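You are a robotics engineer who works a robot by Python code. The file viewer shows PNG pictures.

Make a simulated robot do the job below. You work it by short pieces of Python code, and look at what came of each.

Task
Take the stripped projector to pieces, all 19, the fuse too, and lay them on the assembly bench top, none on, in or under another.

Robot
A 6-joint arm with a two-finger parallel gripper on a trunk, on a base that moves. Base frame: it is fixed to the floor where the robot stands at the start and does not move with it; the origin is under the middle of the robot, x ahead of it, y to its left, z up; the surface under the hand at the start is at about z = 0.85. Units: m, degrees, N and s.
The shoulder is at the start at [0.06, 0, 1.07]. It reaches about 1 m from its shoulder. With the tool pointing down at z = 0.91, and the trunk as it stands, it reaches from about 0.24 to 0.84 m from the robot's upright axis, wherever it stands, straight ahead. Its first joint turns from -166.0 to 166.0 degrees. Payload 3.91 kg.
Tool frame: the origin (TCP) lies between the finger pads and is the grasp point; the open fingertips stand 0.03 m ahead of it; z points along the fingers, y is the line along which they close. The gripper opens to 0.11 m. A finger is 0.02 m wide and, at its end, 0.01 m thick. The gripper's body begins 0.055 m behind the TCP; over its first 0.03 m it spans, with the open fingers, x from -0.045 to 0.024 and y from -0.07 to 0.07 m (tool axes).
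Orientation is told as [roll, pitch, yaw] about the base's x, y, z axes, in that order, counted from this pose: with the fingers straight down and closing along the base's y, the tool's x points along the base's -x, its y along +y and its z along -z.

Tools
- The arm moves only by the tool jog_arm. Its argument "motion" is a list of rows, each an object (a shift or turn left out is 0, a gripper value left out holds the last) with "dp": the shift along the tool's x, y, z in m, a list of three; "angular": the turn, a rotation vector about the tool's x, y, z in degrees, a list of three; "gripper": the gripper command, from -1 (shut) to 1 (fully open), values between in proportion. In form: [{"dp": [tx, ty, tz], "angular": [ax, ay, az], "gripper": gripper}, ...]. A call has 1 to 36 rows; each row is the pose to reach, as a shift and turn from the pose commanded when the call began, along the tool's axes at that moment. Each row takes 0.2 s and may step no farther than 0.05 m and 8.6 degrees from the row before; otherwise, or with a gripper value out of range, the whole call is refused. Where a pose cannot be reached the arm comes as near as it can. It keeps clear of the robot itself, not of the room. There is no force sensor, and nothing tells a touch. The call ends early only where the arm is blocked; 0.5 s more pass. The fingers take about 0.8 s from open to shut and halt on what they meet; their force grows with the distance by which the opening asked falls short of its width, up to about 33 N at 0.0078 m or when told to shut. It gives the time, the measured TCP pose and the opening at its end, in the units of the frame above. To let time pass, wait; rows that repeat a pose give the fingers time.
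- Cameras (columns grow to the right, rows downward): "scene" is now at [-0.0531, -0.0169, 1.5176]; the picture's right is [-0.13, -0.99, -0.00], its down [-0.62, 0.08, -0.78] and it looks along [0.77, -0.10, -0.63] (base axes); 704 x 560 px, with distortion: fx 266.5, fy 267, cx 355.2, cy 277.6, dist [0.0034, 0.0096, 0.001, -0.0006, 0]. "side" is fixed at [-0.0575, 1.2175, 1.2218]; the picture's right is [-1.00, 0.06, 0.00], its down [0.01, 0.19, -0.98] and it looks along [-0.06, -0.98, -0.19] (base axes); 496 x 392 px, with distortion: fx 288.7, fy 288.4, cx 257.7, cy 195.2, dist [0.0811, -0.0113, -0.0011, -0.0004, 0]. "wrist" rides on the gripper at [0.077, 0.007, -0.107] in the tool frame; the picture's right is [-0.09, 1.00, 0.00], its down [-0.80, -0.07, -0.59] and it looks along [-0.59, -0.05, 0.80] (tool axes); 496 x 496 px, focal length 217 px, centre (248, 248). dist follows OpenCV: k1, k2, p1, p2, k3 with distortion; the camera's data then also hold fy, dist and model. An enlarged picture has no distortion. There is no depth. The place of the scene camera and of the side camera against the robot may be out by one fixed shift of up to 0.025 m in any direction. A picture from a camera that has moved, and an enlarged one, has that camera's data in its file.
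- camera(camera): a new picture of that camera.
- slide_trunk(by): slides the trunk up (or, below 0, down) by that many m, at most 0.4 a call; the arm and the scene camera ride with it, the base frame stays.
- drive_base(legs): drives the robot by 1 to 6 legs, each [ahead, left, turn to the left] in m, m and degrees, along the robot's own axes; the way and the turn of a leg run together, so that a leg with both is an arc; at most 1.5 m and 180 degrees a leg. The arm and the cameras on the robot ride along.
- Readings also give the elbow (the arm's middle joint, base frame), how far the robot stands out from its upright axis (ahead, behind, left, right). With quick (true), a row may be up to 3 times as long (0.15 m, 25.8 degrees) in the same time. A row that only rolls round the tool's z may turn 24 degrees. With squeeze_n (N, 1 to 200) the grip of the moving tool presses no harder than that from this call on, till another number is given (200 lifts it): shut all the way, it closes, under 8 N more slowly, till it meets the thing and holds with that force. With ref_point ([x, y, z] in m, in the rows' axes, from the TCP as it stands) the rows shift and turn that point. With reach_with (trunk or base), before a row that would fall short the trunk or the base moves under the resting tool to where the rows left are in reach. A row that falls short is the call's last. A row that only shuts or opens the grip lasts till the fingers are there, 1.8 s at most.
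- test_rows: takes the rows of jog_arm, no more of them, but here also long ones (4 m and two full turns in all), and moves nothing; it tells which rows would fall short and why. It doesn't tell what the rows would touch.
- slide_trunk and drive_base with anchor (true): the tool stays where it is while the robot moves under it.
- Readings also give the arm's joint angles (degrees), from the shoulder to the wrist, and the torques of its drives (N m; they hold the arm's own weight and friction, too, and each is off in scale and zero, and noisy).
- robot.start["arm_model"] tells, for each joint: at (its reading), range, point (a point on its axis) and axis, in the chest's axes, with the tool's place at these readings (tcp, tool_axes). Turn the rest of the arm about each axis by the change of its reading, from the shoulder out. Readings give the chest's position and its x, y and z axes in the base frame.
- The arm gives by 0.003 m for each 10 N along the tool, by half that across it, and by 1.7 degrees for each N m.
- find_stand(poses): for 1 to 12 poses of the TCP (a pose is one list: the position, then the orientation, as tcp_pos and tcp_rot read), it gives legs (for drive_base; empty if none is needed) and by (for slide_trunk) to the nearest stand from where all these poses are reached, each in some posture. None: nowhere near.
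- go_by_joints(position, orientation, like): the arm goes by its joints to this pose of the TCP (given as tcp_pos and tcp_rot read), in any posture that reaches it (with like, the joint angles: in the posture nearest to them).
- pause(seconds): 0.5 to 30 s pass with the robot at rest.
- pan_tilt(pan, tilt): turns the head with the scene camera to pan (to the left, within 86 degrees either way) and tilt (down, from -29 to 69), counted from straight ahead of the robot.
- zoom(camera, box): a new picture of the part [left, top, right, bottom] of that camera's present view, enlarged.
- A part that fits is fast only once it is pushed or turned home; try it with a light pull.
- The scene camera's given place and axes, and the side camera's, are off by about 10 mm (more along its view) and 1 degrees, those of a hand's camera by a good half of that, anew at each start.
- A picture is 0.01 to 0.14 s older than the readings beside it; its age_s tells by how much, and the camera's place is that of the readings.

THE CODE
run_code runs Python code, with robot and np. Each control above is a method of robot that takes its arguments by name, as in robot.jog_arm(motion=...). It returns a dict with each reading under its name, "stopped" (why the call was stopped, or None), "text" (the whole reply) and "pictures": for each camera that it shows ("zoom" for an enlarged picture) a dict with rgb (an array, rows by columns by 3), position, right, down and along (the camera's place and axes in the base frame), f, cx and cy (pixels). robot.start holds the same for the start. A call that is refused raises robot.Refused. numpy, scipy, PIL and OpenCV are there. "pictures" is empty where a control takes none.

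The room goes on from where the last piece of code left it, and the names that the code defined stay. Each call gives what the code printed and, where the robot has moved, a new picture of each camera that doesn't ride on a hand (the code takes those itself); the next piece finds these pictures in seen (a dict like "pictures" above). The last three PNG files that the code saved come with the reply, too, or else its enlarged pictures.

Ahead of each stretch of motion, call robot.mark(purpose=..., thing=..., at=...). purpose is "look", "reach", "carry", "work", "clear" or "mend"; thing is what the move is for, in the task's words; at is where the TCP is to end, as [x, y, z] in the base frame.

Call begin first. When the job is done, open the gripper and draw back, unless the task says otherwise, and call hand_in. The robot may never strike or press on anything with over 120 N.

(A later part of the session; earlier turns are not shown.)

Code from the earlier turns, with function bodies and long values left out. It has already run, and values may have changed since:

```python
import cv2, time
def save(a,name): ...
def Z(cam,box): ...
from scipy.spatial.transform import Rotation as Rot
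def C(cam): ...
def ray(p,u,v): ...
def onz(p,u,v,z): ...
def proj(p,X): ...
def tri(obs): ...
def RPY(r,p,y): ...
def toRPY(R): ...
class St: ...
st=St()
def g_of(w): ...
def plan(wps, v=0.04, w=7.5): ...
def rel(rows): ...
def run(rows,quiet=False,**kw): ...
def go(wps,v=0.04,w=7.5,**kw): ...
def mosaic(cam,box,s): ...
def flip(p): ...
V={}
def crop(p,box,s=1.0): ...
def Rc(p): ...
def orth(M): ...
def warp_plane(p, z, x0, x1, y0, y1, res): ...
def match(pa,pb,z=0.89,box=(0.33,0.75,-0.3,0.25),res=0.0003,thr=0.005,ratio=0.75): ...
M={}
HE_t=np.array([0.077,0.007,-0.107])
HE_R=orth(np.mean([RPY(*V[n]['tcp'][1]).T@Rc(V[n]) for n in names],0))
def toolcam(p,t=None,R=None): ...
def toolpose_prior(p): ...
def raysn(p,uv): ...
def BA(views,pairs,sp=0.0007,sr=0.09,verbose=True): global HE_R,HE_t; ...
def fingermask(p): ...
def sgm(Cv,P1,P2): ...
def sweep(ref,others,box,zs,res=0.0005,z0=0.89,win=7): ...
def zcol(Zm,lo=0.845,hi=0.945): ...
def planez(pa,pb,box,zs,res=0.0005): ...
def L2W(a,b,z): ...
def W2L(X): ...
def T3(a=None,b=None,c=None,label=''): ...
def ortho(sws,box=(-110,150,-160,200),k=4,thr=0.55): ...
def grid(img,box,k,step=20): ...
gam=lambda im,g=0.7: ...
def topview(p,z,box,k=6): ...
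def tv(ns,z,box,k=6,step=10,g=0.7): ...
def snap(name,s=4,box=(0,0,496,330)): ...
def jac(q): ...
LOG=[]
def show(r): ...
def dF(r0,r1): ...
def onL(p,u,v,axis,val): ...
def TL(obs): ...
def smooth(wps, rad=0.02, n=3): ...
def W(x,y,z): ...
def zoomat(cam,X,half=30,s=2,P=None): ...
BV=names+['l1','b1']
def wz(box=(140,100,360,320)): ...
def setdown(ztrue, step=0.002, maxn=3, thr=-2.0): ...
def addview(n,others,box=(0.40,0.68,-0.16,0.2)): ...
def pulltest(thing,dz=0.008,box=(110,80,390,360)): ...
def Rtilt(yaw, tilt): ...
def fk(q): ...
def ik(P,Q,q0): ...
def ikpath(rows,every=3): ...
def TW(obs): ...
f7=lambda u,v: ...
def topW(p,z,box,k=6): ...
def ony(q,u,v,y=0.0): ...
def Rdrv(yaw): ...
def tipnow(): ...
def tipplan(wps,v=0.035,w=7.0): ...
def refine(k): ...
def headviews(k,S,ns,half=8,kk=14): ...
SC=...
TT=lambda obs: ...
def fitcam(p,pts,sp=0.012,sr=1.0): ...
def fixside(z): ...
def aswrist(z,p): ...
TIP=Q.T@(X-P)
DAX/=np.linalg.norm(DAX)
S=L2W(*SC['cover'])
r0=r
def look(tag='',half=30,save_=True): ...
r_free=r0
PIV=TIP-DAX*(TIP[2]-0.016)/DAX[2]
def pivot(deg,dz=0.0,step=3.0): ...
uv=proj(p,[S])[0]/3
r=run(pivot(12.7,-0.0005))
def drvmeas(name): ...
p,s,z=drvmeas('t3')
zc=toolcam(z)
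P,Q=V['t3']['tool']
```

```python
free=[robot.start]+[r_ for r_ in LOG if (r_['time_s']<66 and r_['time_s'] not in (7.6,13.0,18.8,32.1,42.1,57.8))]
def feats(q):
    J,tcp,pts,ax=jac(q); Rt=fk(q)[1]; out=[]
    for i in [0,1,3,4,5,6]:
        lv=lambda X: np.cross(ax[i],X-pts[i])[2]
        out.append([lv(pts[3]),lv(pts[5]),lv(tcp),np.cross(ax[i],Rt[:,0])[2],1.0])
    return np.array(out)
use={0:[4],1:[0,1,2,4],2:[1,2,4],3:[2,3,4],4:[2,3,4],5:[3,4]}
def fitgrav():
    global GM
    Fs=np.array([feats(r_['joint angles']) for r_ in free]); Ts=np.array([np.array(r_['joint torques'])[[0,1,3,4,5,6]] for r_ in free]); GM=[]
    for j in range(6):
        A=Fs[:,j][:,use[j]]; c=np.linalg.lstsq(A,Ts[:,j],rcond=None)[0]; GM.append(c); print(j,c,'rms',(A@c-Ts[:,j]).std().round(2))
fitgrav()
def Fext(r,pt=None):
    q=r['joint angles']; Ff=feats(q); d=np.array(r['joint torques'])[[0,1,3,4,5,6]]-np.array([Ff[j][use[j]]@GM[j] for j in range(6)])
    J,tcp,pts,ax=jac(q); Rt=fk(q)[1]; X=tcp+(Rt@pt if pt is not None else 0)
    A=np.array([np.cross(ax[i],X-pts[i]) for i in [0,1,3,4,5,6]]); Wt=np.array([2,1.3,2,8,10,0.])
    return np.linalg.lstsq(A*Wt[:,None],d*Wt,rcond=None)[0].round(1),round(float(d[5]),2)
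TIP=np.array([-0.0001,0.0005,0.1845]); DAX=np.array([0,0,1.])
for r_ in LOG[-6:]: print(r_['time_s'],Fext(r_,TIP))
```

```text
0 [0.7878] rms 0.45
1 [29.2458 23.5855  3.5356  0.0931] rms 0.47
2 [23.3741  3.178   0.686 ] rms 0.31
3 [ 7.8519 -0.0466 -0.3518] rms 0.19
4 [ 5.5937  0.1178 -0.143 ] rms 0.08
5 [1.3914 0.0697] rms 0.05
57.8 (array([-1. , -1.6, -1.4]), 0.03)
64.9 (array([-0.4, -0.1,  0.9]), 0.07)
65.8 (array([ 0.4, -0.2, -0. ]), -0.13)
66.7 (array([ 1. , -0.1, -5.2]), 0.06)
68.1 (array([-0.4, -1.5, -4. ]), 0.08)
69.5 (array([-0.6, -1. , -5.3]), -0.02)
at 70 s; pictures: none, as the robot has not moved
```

```python
st.p=P.copy()+[0,0,-0.0015]; st.R=Rot.from_rotvec(Q[:,1]*np.radians(0.15)).as_matrix()@Q
def roll(deg,dz=0.0,step=22,about=None):
    # anticlockwise from above is +deg; rows about the tool's own z
    n=int(np.ceil(abs(deg)/step-1e-6)); rows=[]; c=TIP if about is None else about; t=st.p+st.R@c
    for i in range(1,n+1):
        Qi=st.R@Rot.from_euler('z',-deg*i/n,degrees=True).as_matrix(); rows.append((t+[0,0,dz*i/n]-Qi@c,Qi,st.g))
    return rows
def rel(rows):
    out=[];prev=np.zeros(3)
    for P_,Q_,G in rows:
        rv=Rot.from_matrix(st.R.T@Q_).as_rotvec(degrees=True); n=np.linalg.norm(rv)
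        if n>1e-9:
            alt=rv-rv/n*360
            if np.linalg.norm(alt-prev)<np.linalg.norm(rv-prev): rv=alt
        prev=rv; rv=np.where(np.abs(rv)<1e-7,0,rv); dp=st.R.T@(P_-st.p); dp=np.where(np.abs(dp)<1e-9,0,dp)
        out.append(dict(dp=[float(x) for x in dp],angular=[float(x) for x in rv],gripper=float(np.clip(G,-1,1))))
    return out
def look(tag='',S_=None,side=True):
    u,v=proj(toolcam(V['t1']),[TIP])[0]/4; u,v=496-u,330-v
    z=flip(Z('wrist',[u-41.5,v-41.5,u+41.5,v+41.5])); z=crop(z,[168,168,328,328],5); ims=[gam(z['rgb'])]; s=None
    if side:
        X=tipnow() if S_ is None else S_
        s=fixside(zoomat('side',X,42,1)); uu,vv=proj(s,[X])[0]; s=crop(s,[uu-40,vv-50,uu+40,vv+30],10); ims.append(cv2.resize(gam(s['rgb']),(800,800)))
    save(np.hstack(ims),'a%s.png'%tag); return z,s
robot.mark(purpose='work',thing='screw of the lamp duct',at=[float(x) for x in st.p])
r=run([(st.p,st.R,-1)],squeeze_n=200); print(Fext(r,TIP))
z,s=look('0',S)
r=run(roll(180,0,15,about=np.array([0,0,0.1845]))); print(Fext(r,TIP)); print(r['text'])
z,s=look('1',S)
```

```text
t 70.1 L [   5.2   77.6 1079.2] pos [0.4927, 0.0774, 1.0792] rot [0.0, 0.2, -2.7] w 0.0326 stop None 
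  err mm [-1.2 -0.8  1.9] J [-18.6, 24.3, 0.0, 90.8, 0.1, 65.0, 21.2] T [0.41, -12.44, 0.77, -5.26, -0.62, 0.24, 0.18]
(array([-0.5, -0.5, -6. ]), 0.11)
t 72.9 L [   5.9   78.4 1079.6] pos [0.4933, 0.0783, 1.0796] rot [0.0, -0.2, 177.2] w 0.0323 stop None 
  err mm [-0.6  0.1  2.3] J [-18.7, 24.3, 0.0, 90.6, 0.1, 65.2, -158.6] T [1.29, -14.02, 0.85, -6.64, -1.08, 0.09, 0.03]
(array([-0.4, -1.4, -2. ]), -0.04)
time_s: 72.9
tcp_pos: [0.4933, 0.0783, 1.0796]
tcp_rot: [0.0, -0.2, 177.2]
grip_width: 0.0323
joint angles: [-18.7, 24.3, 0.0, 90.6, 0.1, 65.2, -158.6]
joint torques: [1.29, -14.02, 0.85, -6.64, -1.08, 0.09, 0.03]
elbow: [0.1827, 0.0424, 1.4822]
joints allow a turn about the tool's z of: [330.0, -10.0]
trunk travel left (down, up): [-0.485, 0.055]
robot x, y, heading: [-0.0004, -0.0017, -0.1]
stands out: [0.598, 0.28, 0.28, 0.28]
chest position: [0.0003, 0.0002, 1.0698]
chest axes: [[1.0, 0.0, -0.0008], [0.0, 1.0, -0.0003], [0.0008, 0.0003, 1.0]]
head pan, tilt: [-7.6, 38.7]
at 73 s; pictures: scene, side, a0.png, a1.png
```

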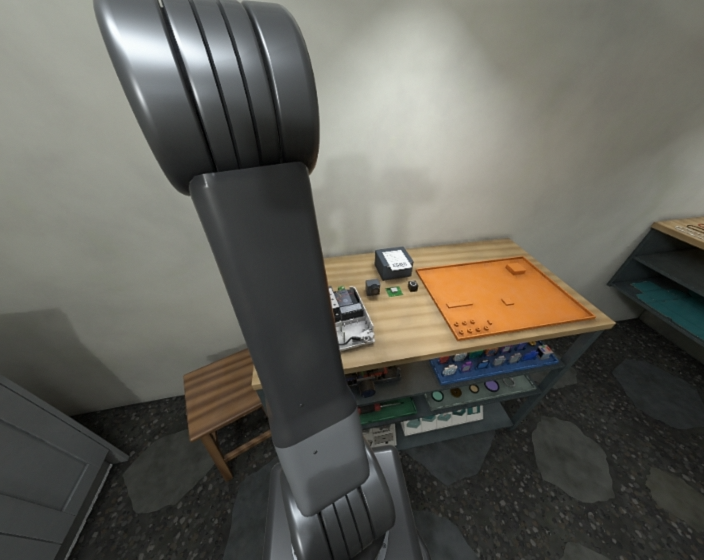

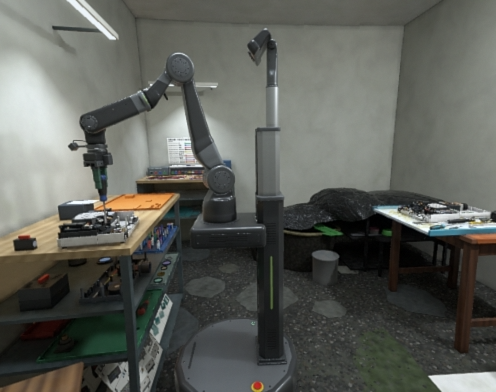

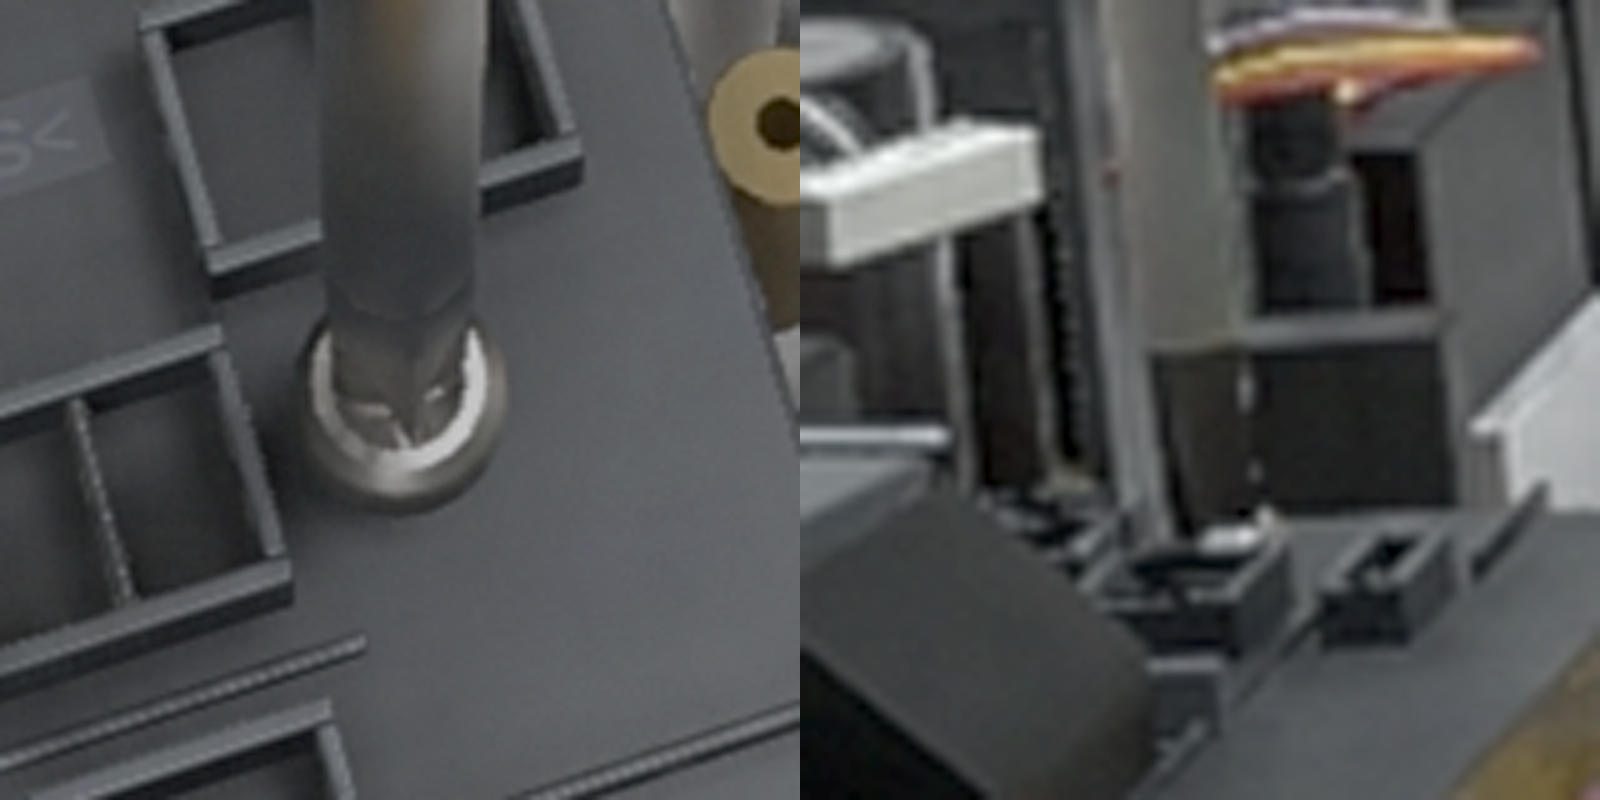

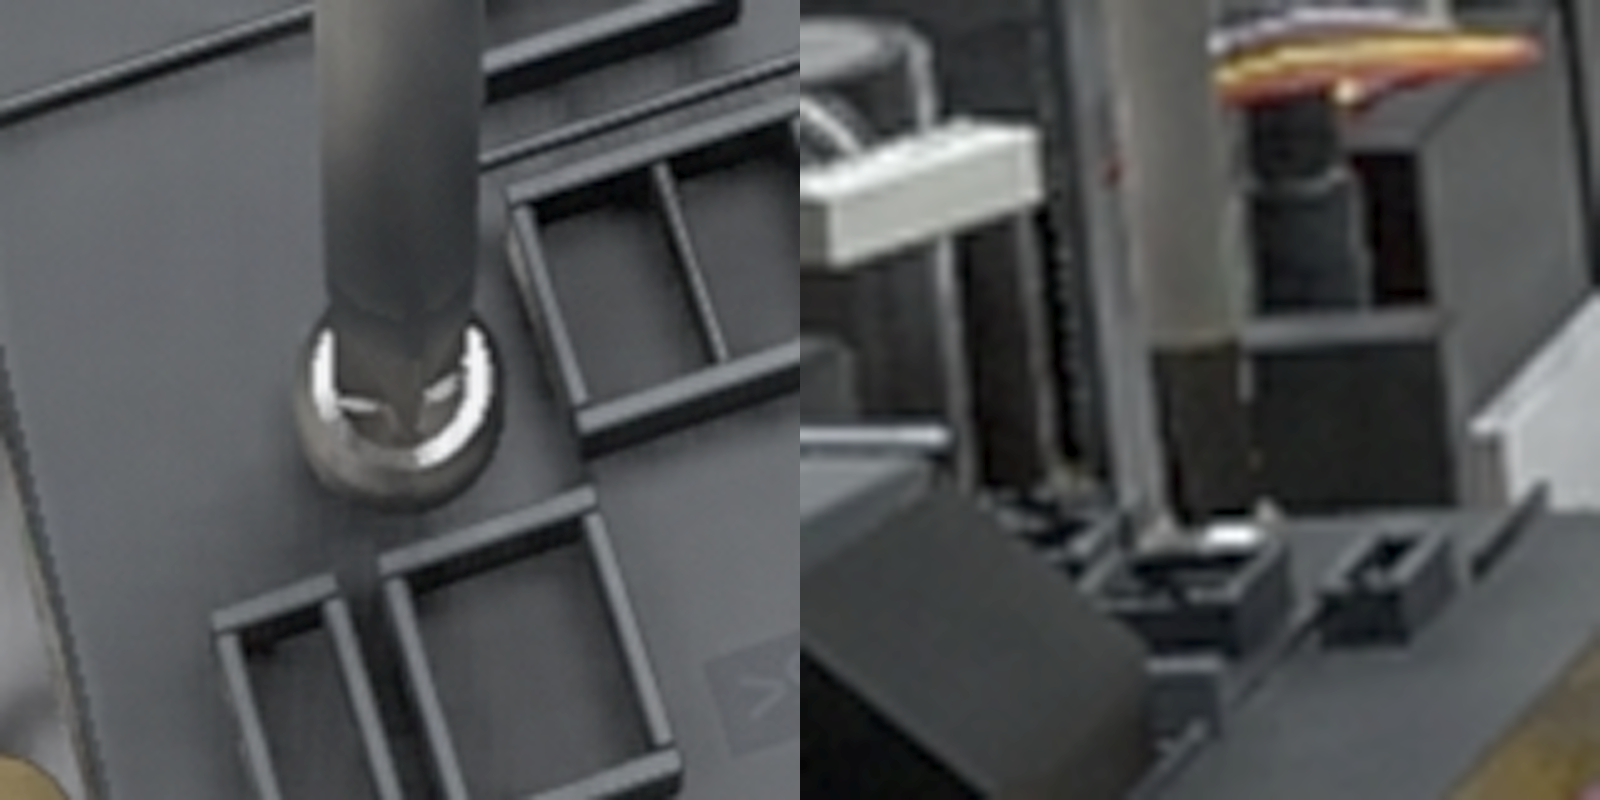

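```python
AX=np.array([0,0,0.1845])
r=run(roll(8,0,15,about=AX)); print(Fext(r,TIP))
r=run([(st.p+[0,0,0.004],st.R,-1),(st.p+[0,0,0.010],st.R,-1)]); print(Fext(r,TIP))
z,s=look('1',S)
p=snap('t4'); save(p['rgb'],'b.png')
```

```text
t 73.5 L [   5.5   77.5 1079.6] pos [0.493, 0.0774, 1.0796] rot [-0.4, -0.1, -174.8] w 0.0323 stop None 
  err mm [-0.9 -0.8  2.3] J [-18.5, 24.2, 0.0, 90.7, 0.3, 65.0, -166.8] T [1.33, -14.31, 0.56, -6.46, -1.13, 0.2, 0.08]
(array([-0.7, -1.6, -1.6]), 0.02)
t 74.2 L [   8.    78.2 1087.5] pos [0.4954, 0.0785, 1.0875] rot [0.3, -0.3, -174.9] w 0.0323 stop None 
  err mm [1.5 0.3 0.2] J [-18.8, 23.7, 0.0, 89.9, -0.1, 66.6, -166.3] T [0.4, -14.69, 0.64, -7.3, -0.97, -0.02, 0.15]
(array([-0.4, -0.6, -0.3]), 0.08)
at 74 s; pictures: scene, side, a1.png, b.png
```

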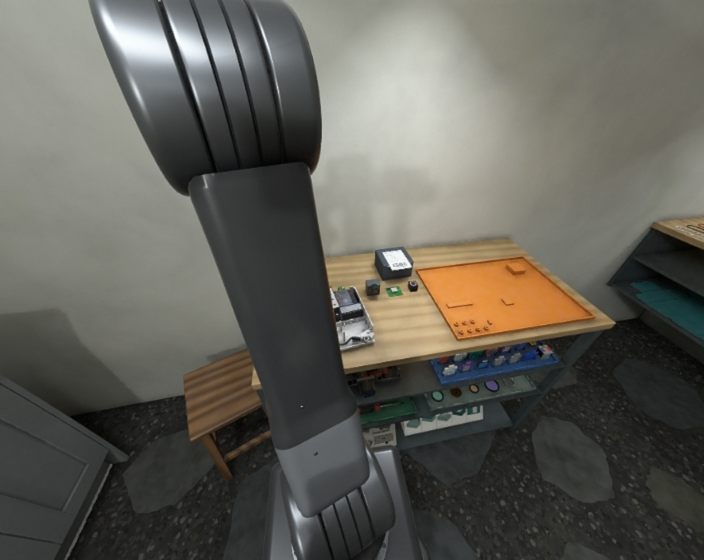

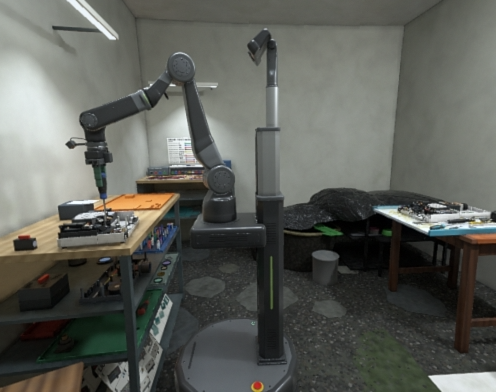

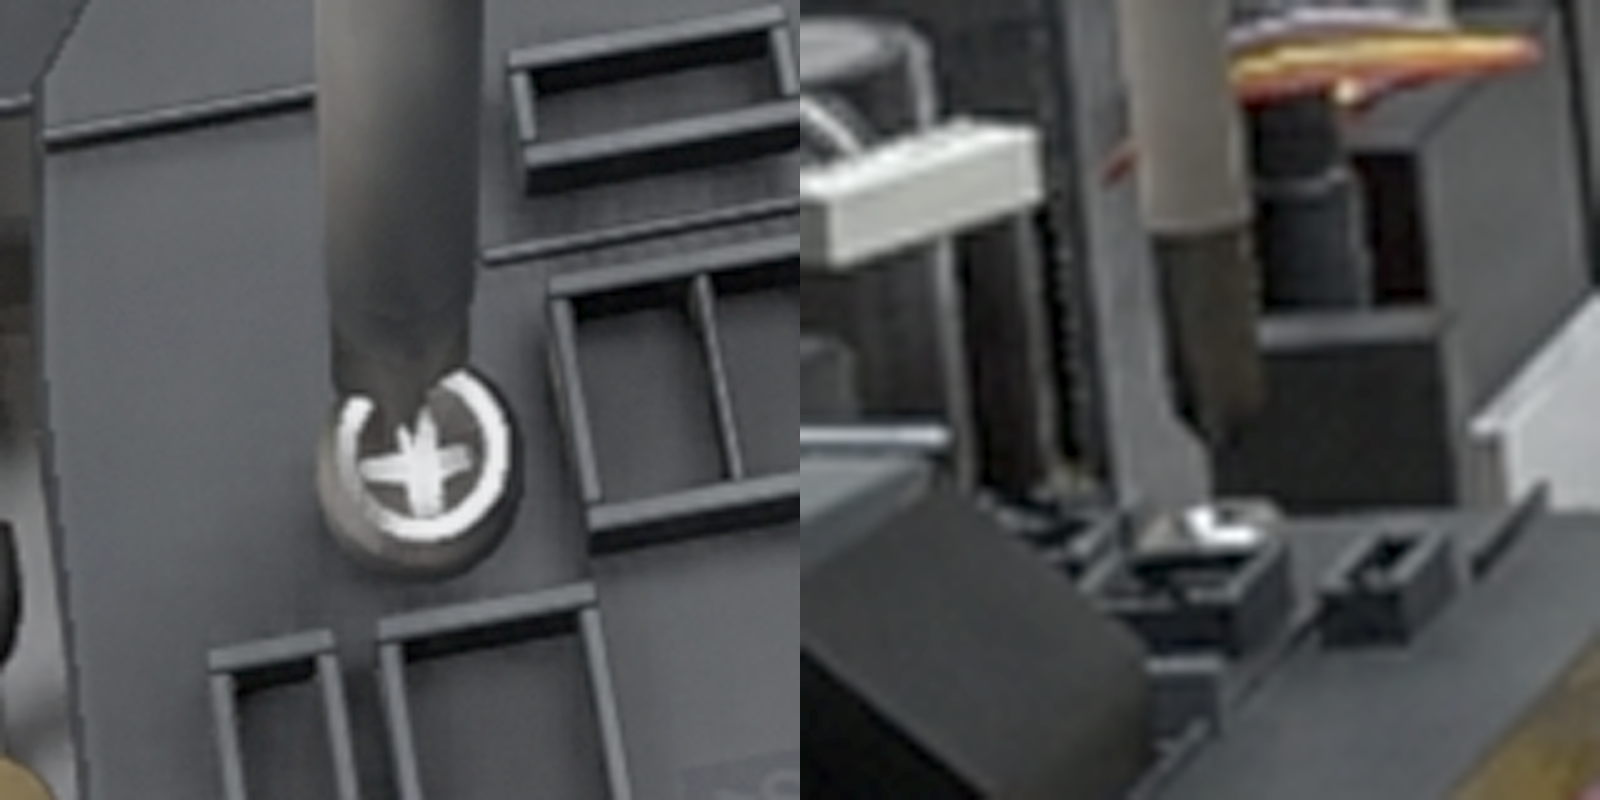

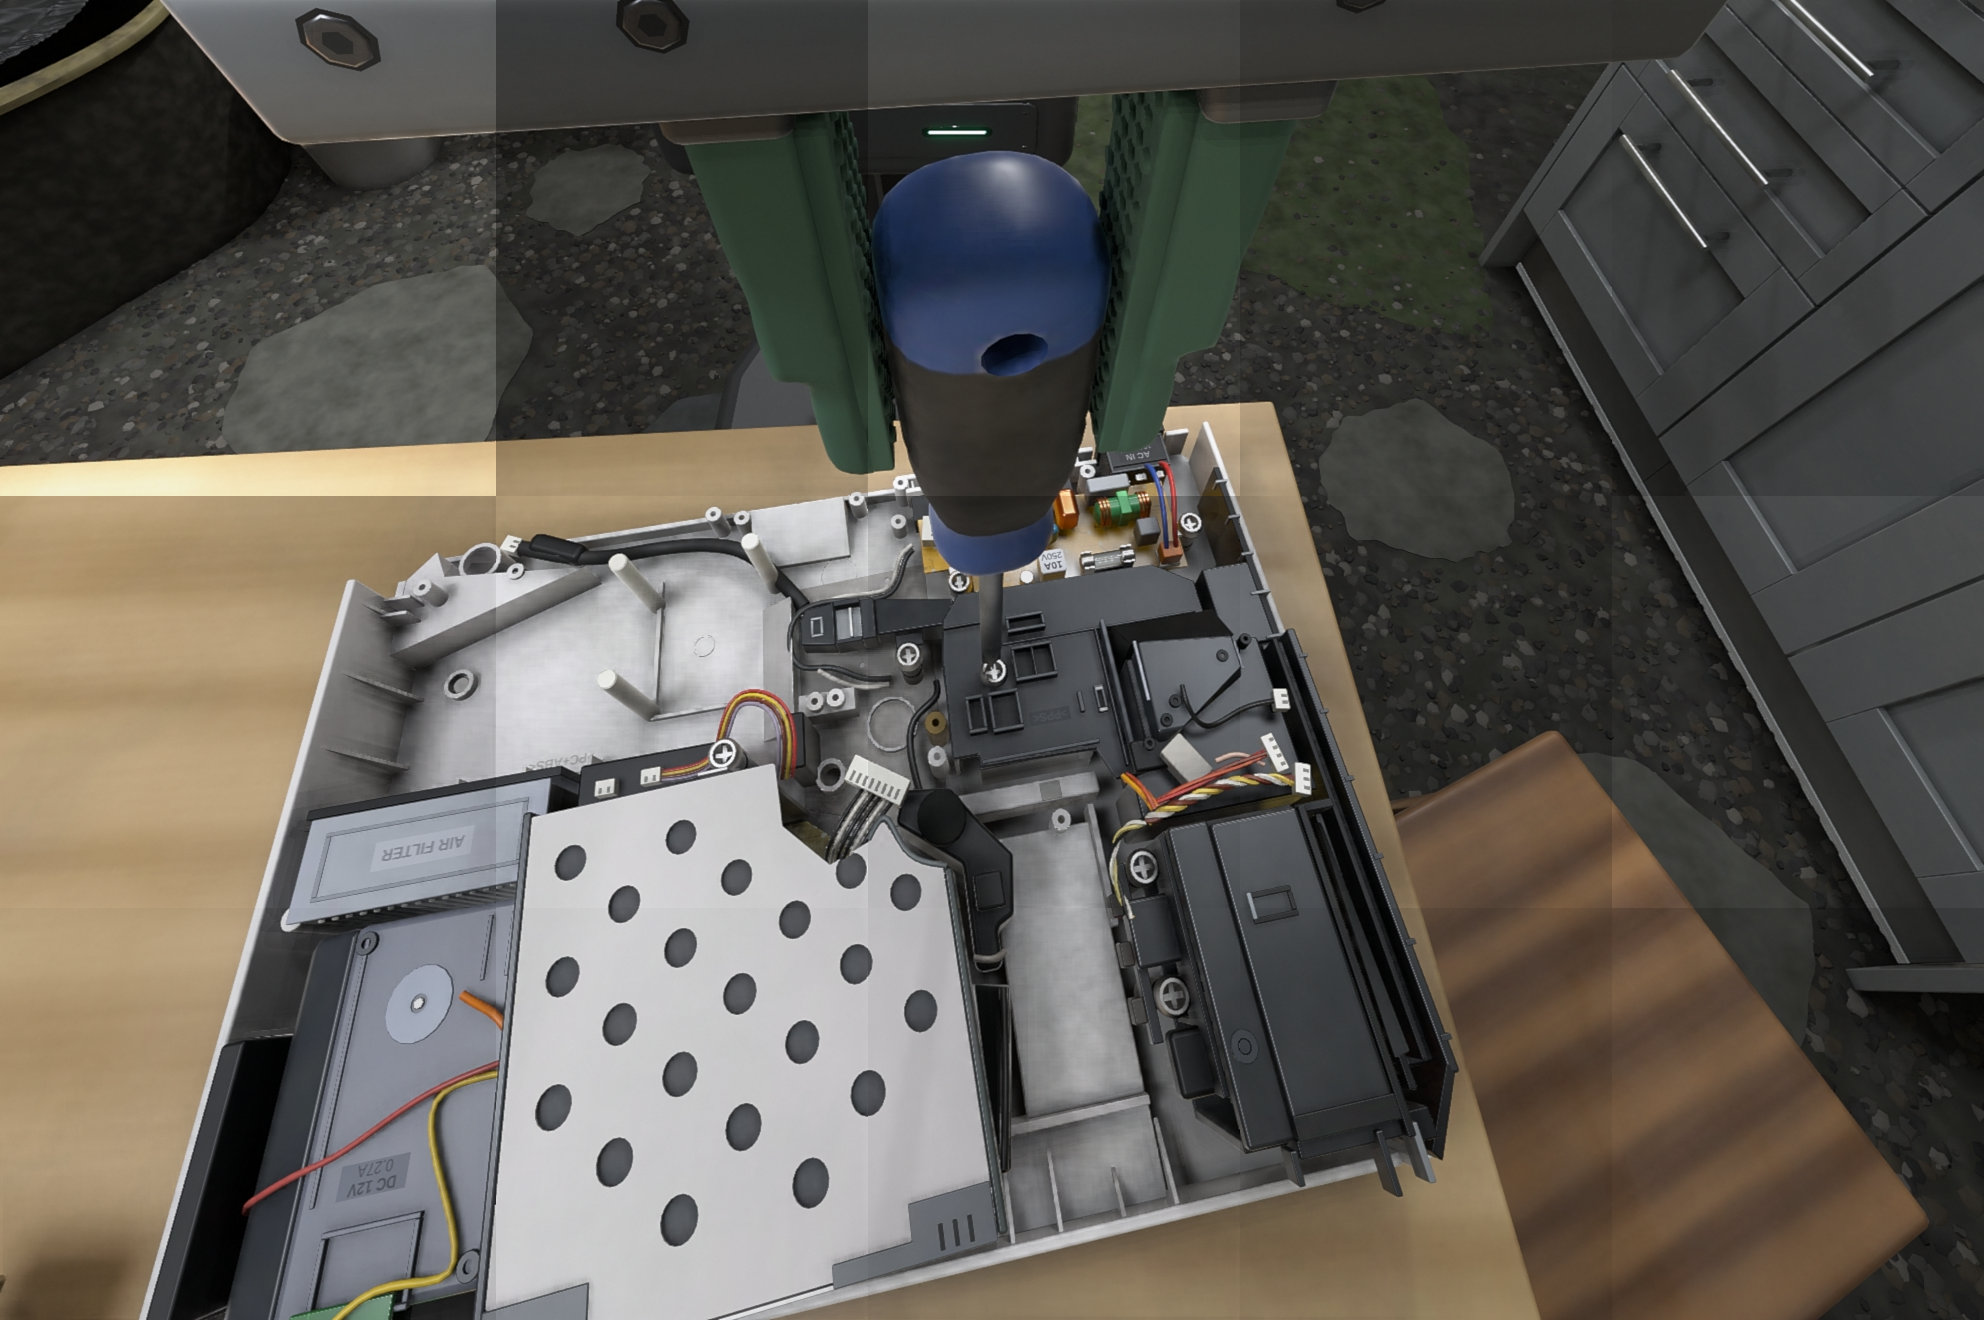

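```python
addview('t4',['w2','w3','l1','t1','t3','w1'],box=(0.42,0.66,-0.14,0.2)); BA(BV,list(M))
z=aswrist(z,V['t4']); V['t4z']=z
save(np.vstack([headviews(k,SC[k],['w2','w3','l1','t1','t4','t4z'],8,18) for k in ('cover','duct','psu','fanB')]),'a.png')
```

```text
w2 118; w3 100; l1 116; t1 112; t3 87; w1 101; 
HE [ 0.0769  0.007  -0.0994] tool [0.4946 0.0785 1.0876] [   0.19   -0.37 -174.87] cmd [0.4939 0.0782 1.0873]
HE t [ 0.0769  0.007  -0.0994] sd [0.0003 0.0002 0.0004] rot [-0.087  -0.013   0.3588] sd [0.0487 0.0668 0.0849] pad [0.0007 0.0001] cost 1224.0077425406364 5286
w1 [0.1 0.9 0.4] [-0.02  0.02  0.02] tool [ 0.5272 -0.1297  1.0498] [ 0.09  0.04 -0.06]
w2 [0.7 0.6 0.4] [-0.04  0.05  0.05] tool [ 0.5276 -0.0094  1.0501] [-0.13  0.01 -0.09]
w3 [ 0.1 -0.1 -0.6] [0.01 0.   0.01] tool [0.5279 0.1103 1.0504] [-0.01  0.04 -0.07]
l1 [-0.2  0.3 -0.4] [-0.04 -0.02 -0.17] tool [0.5706 0.101  0.9847] [-0.12  0.14  9.16]
b1 [-0.   0.1  0.2] [ 0.01  0.   -0.06] tool [ 0.4736 -0.0252  0.9799] [-0.08  0.02  9.32]
b2 [-0.8 -0.9  0.7] [ 0.05 -0.01 -0.01] tool [ 0.561  -0.1705  1.0011] [-0.    0.13  5.27]
c1 [-0.2  0.1 -0.5] [0.02 0.01 0.02] tool [ 0.4873 -0.0761  0.9745] [-0.17 -0.04  8.94]
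d1 [ 0.  -0.6 -0.1] [-0.01  0.    0.04] tool [ 0.4752 -0.0259  0.9464] [-0.23  0.04  9.31]
t1 [-0.3 -0.6 -0.4] [ 0.04 -0.01  0.06] tool [0.4807 0.0758 1.0873] [ -0.38 -25.46   9.21]
t3 [ 0.7  0.3 -0. ] [ 0.02 -0.06  0.04] tool [0.4941 0.0784 1.0787] [-0.11  0.18 -2.29]
t4 [-0.3 -0.2  0.3] [ 0.05 -0.    0.03] tool [0.4946 0.0785 1.0876] [   0.19   -0.37 -174.87]
at 74 s; pictures: a.png
```

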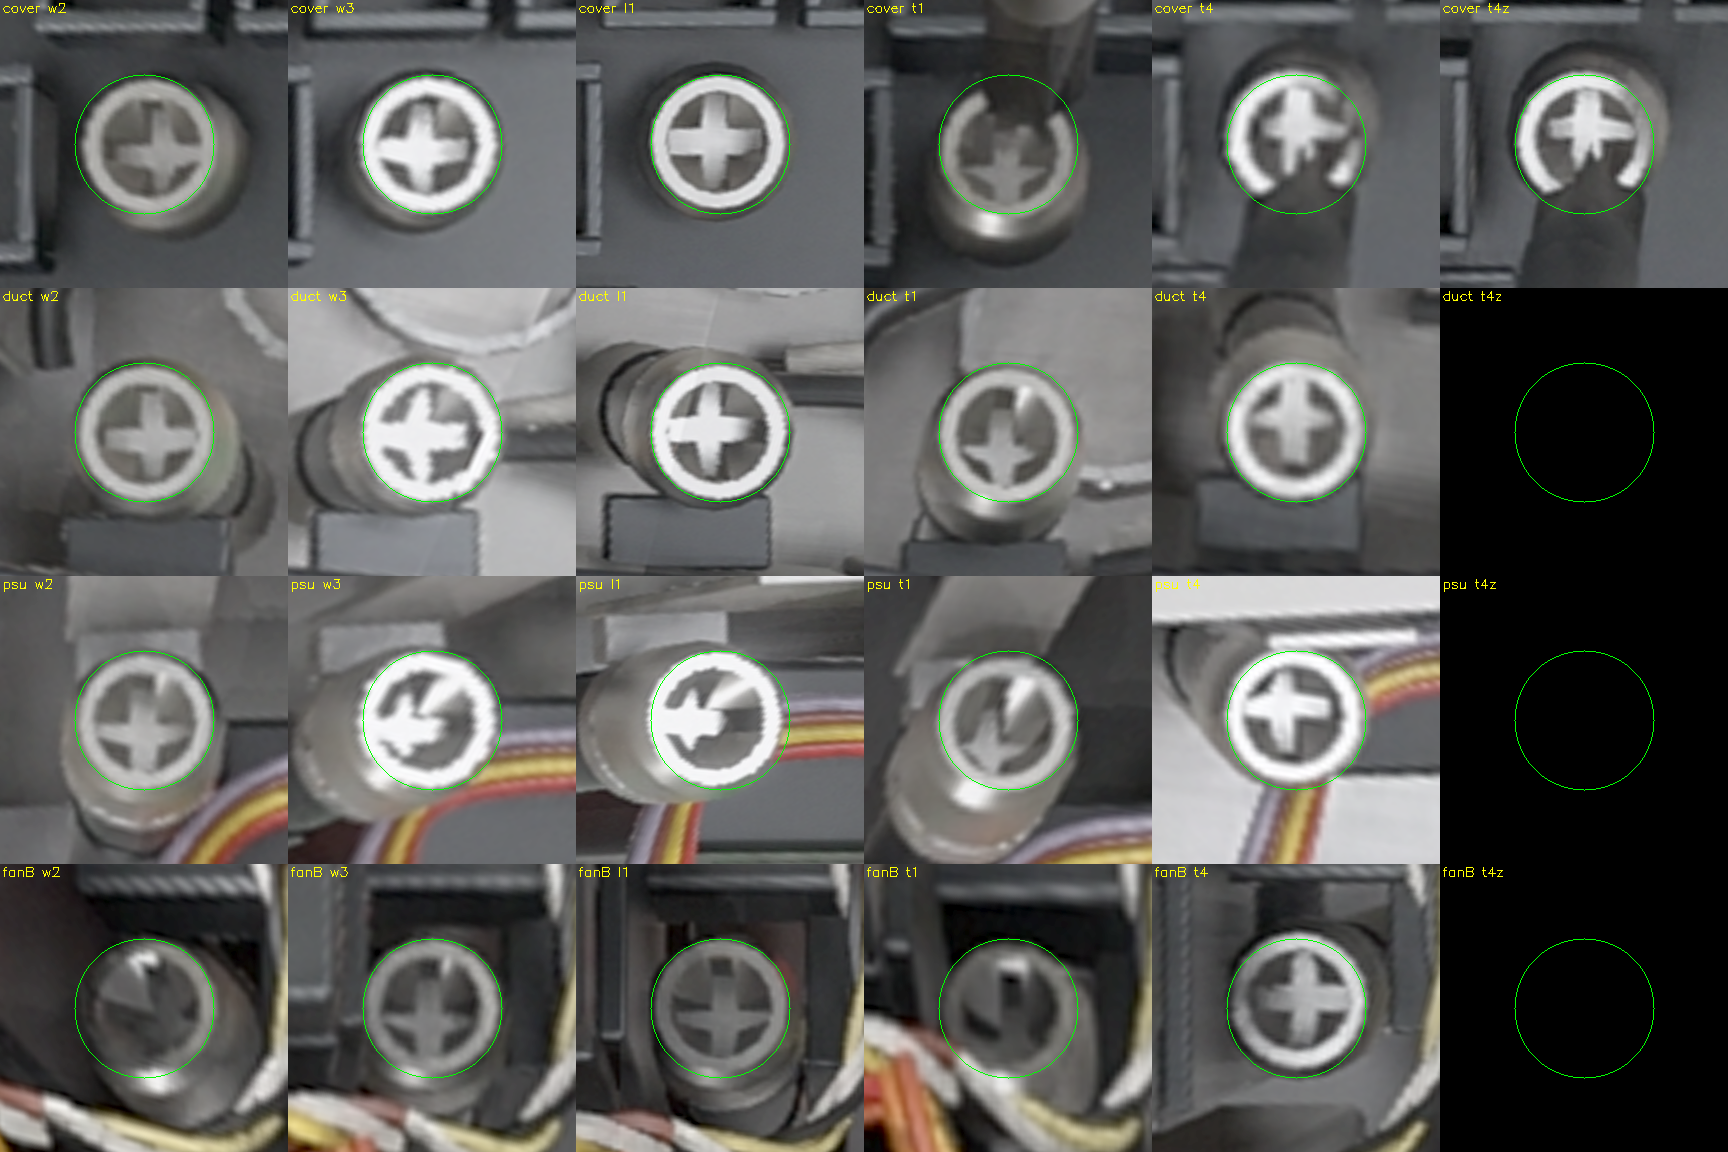

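```python
def sideshot(X,half=42):
    s=fixside(zoomat('side',X,half,1)); return s
SH={}
SH[0.49]=sideshot(S)
def seq(steps):
    # steps: ('roll',deg) or ('z',dz) in order; rolls are about the tool's own z
    rows=[]; p=st.p.copy(); R=st.R.copy()
    for k,a_ in steps:
        if k=='roll':
            n=int(np.ceil(abs(a_)/23.6-1e-6))
            for i in range(1,n+1): rows.append((p.copy(),R@Rot.from_euler('z',-a_*i/n,degrees=True).as_matrix(),st.g))
            R=rows[-1][1]
        elif k=='z':
            p=p+[0,0,a_]; rows.append((p.copy(),R,st.g))
        elif k=='d':
            p=p+np.array(a_); rows.append((p.copy(),R,st.g))
    return rows
r=run(seq([('roll',-282)])); z,s=look('0',S)
r=run(seq([('z',-0.006),('z',-0.0038)])); print(Fext(r,TIP)); z,s=look('1',S)
```

```text
t 77.1 L [   8.    77.9 1087.1] pos [0.4954, 0.0782, 1.0871] rot [-0.2, -0.3, -96.4] w 0.0323 stop None 
  err mm [ 1.5  0.  -0.2] J [-18.7, 23.9, 0.0, 89.8, -0.2, 66.7, 115.2] T [0.5, -16.32, -0.18, -7.53, -1.05, -0.16, -0.01]
t 77.8 L [   7.   78. 1079.] pos [0.4944, 0.0781, 1.079] rot [-0.1, 0.3, -96.5] w 0.0323 stop None 
  err mm [ 0.5 -0.1  1.5] J [-18.5, 24.2, 0.0, 90.8, 0.3, 65.0, 114.8] T [1.42, -14.36, 1.2, -5.95, -1.09, 0.3, 0.05]
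(array([-0.8, -1.5, -2.3]), -0.02)
at 78 s; pictures: scene, side, a0.png, a1.png
```

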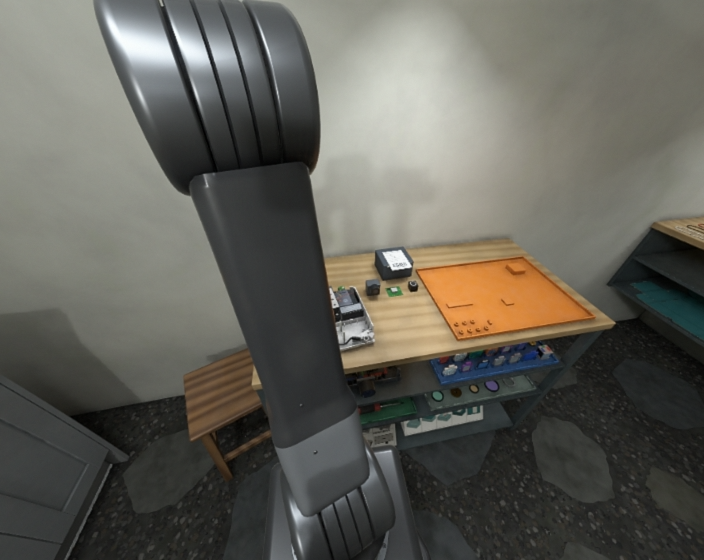

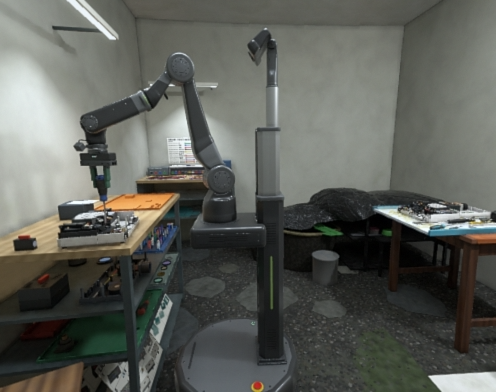

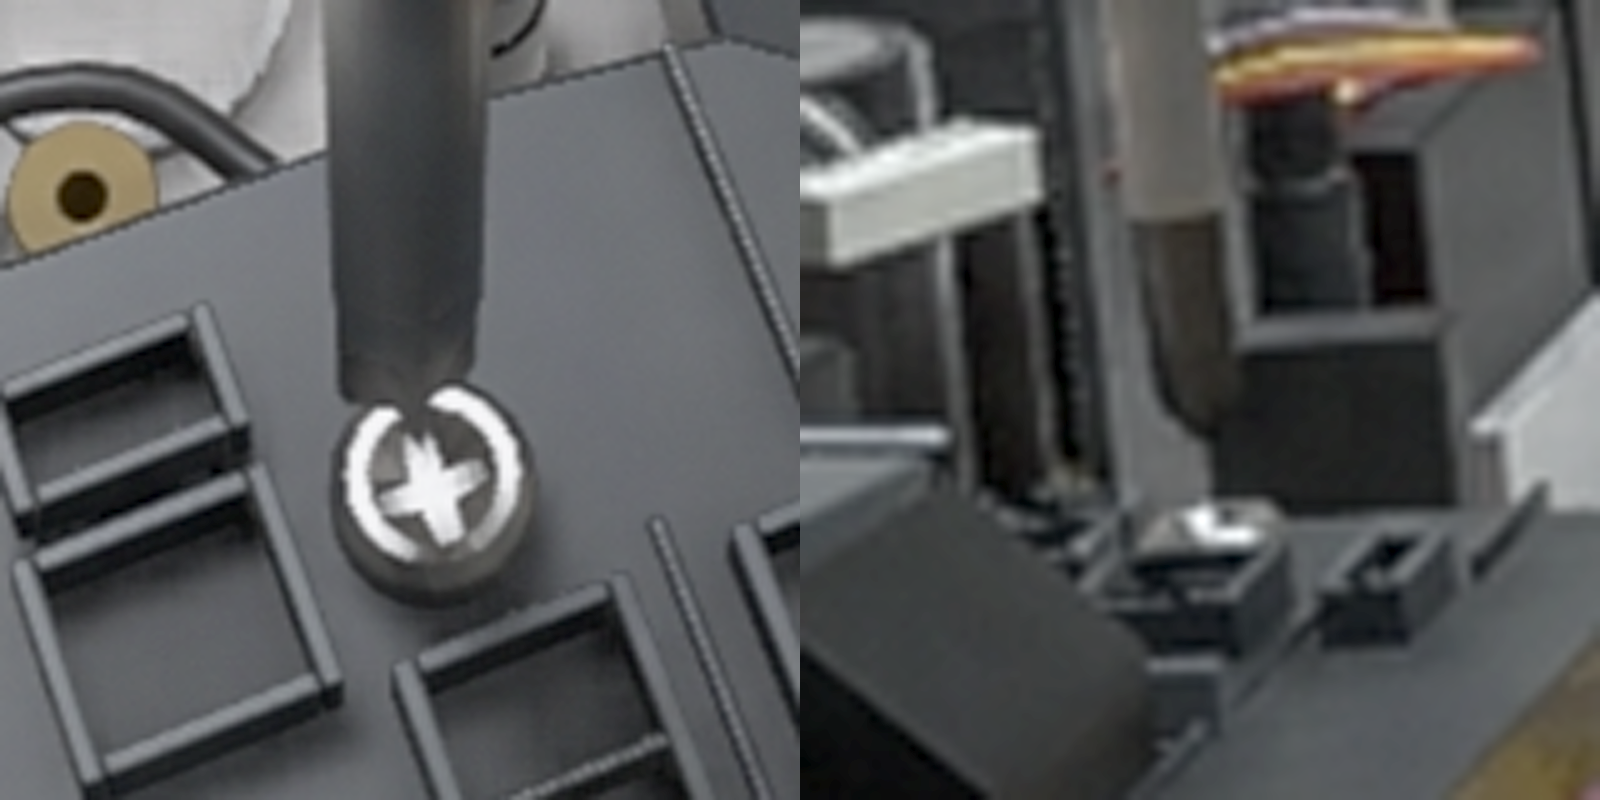

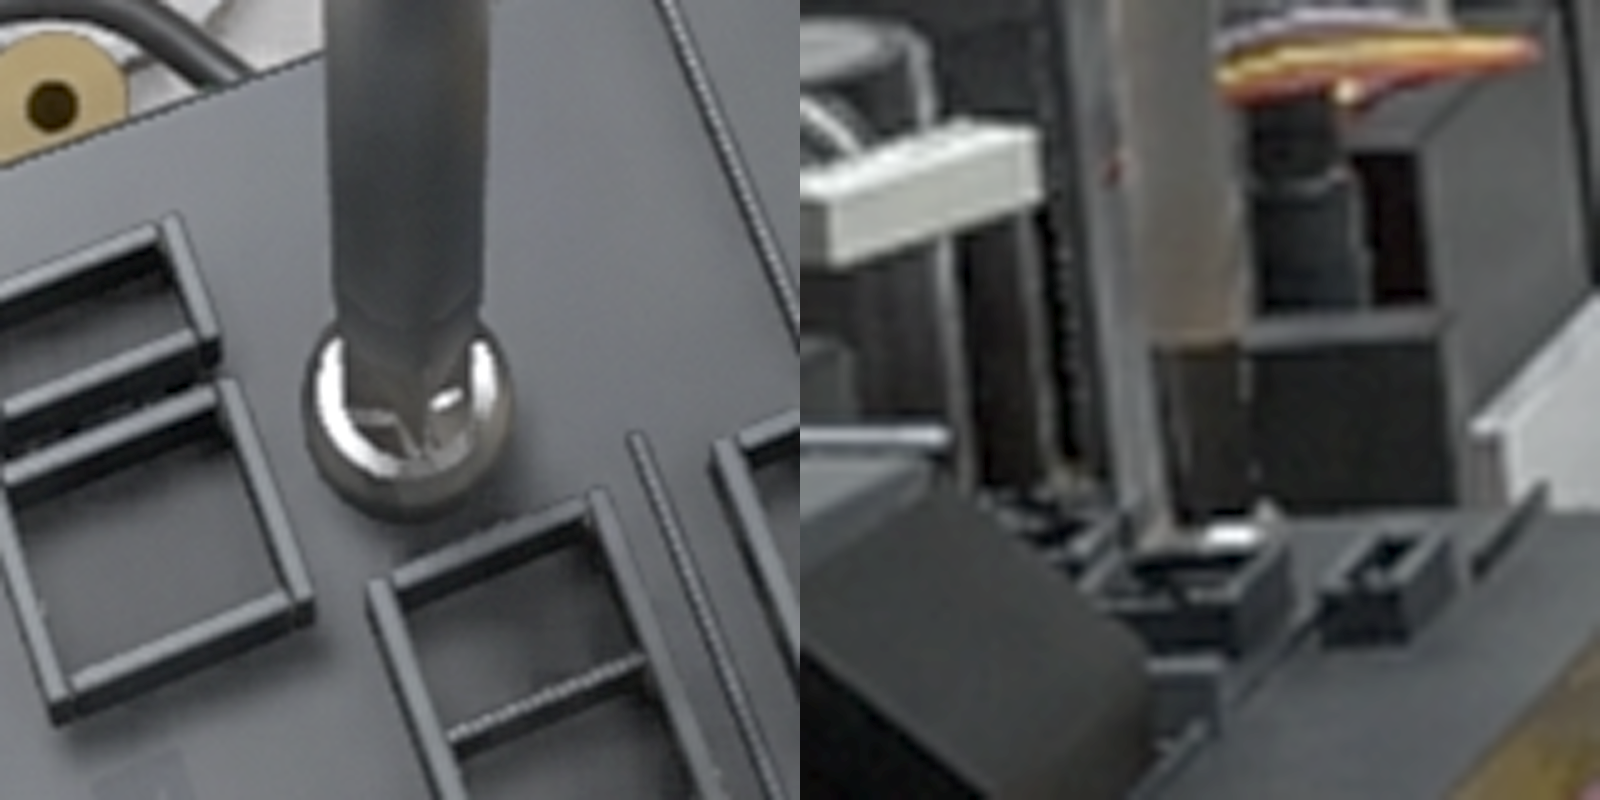

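```python
def headang(z,Sl,rad=(1.0,2.3)):
    # cross angle (mod 90, anticlockwise from the projector's axes) and ring offset from a wrist picture
    pass
def curcam(z):
    P_,Q_=np.array(st.last['tcp_pos']),RPY(*st.last['tcp_rot']); Cm=Q_@HE_R
    z=dict(z); z.update(position=P_+Q_@HE_t,right=Cm[:,0],down=Cm[:,1],along=Cm[:,2]); return z
r=run(seq([('z',-0.0007),('roll',282)])); print(Fext(r,TIP)); z,s=look('0',S)
r=run(seq([('z',0.005),('z',0.005)])); z,s=look('1',S); SH[1.24]=sideshot(S)
V['tmp']=curcam(z); 
def sidecmp(S_,keys,D=None):
    D=D or SH; ims=[]
    for k in keys:
        s=D[k]; uu,vv=proj(s,[S_])[0]; im=gam(crop(s,[uu-14,vv-14,uu+14,vv+10],14)['rgb']).copy(); cv2.putText(im,str(k),(3,14),0,0.5,(255,255,0),1)
        for y in range(0,im.shape[0],22): im[y,:8]=(0,255,0)
        ims.append(im)
    return np.hstack(ims)
save(np.hstack([sidecmp(S,list(SH)),headviews('cover',SC['cover'],['tmp'],8,21)]),'b.png')
```

```text
t 81.0 L [   7.8   77.7 1078.7] pos [0.4953, 0.078, 1.0787] rot [-0.2, -0.2, -174.8] w 0.0323 stop None 
  err mm [ 1.4 -0.2  1.9] J [-18.5, 24.2, 0.0, 90.7, 0.3, 65.1, -166.8] T [2.0, -12.93, 0.48, -5.0, -1.13, 0.15, 0.08]
(array([-0.4, -2.3, -5.9]), 0.02)
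t 81.7 L [   6.8   76.1 1087.3] pos [0.4945, 0.0762, 1.0873] rot [0.4, -0.3, -174.8] w 0.0323 stop None 
  err mm [ 0.6 -2.   0.5] J [-18.7, 23.7, 0.0, 90.2, -0.4, 66.5, -166.4] T [0.47, -16.22, 0.59, -7.48, -0.96, -0.05, 0.16]
at 82 s; pictures: scene, side, a0.png, a1.png, b.png
```

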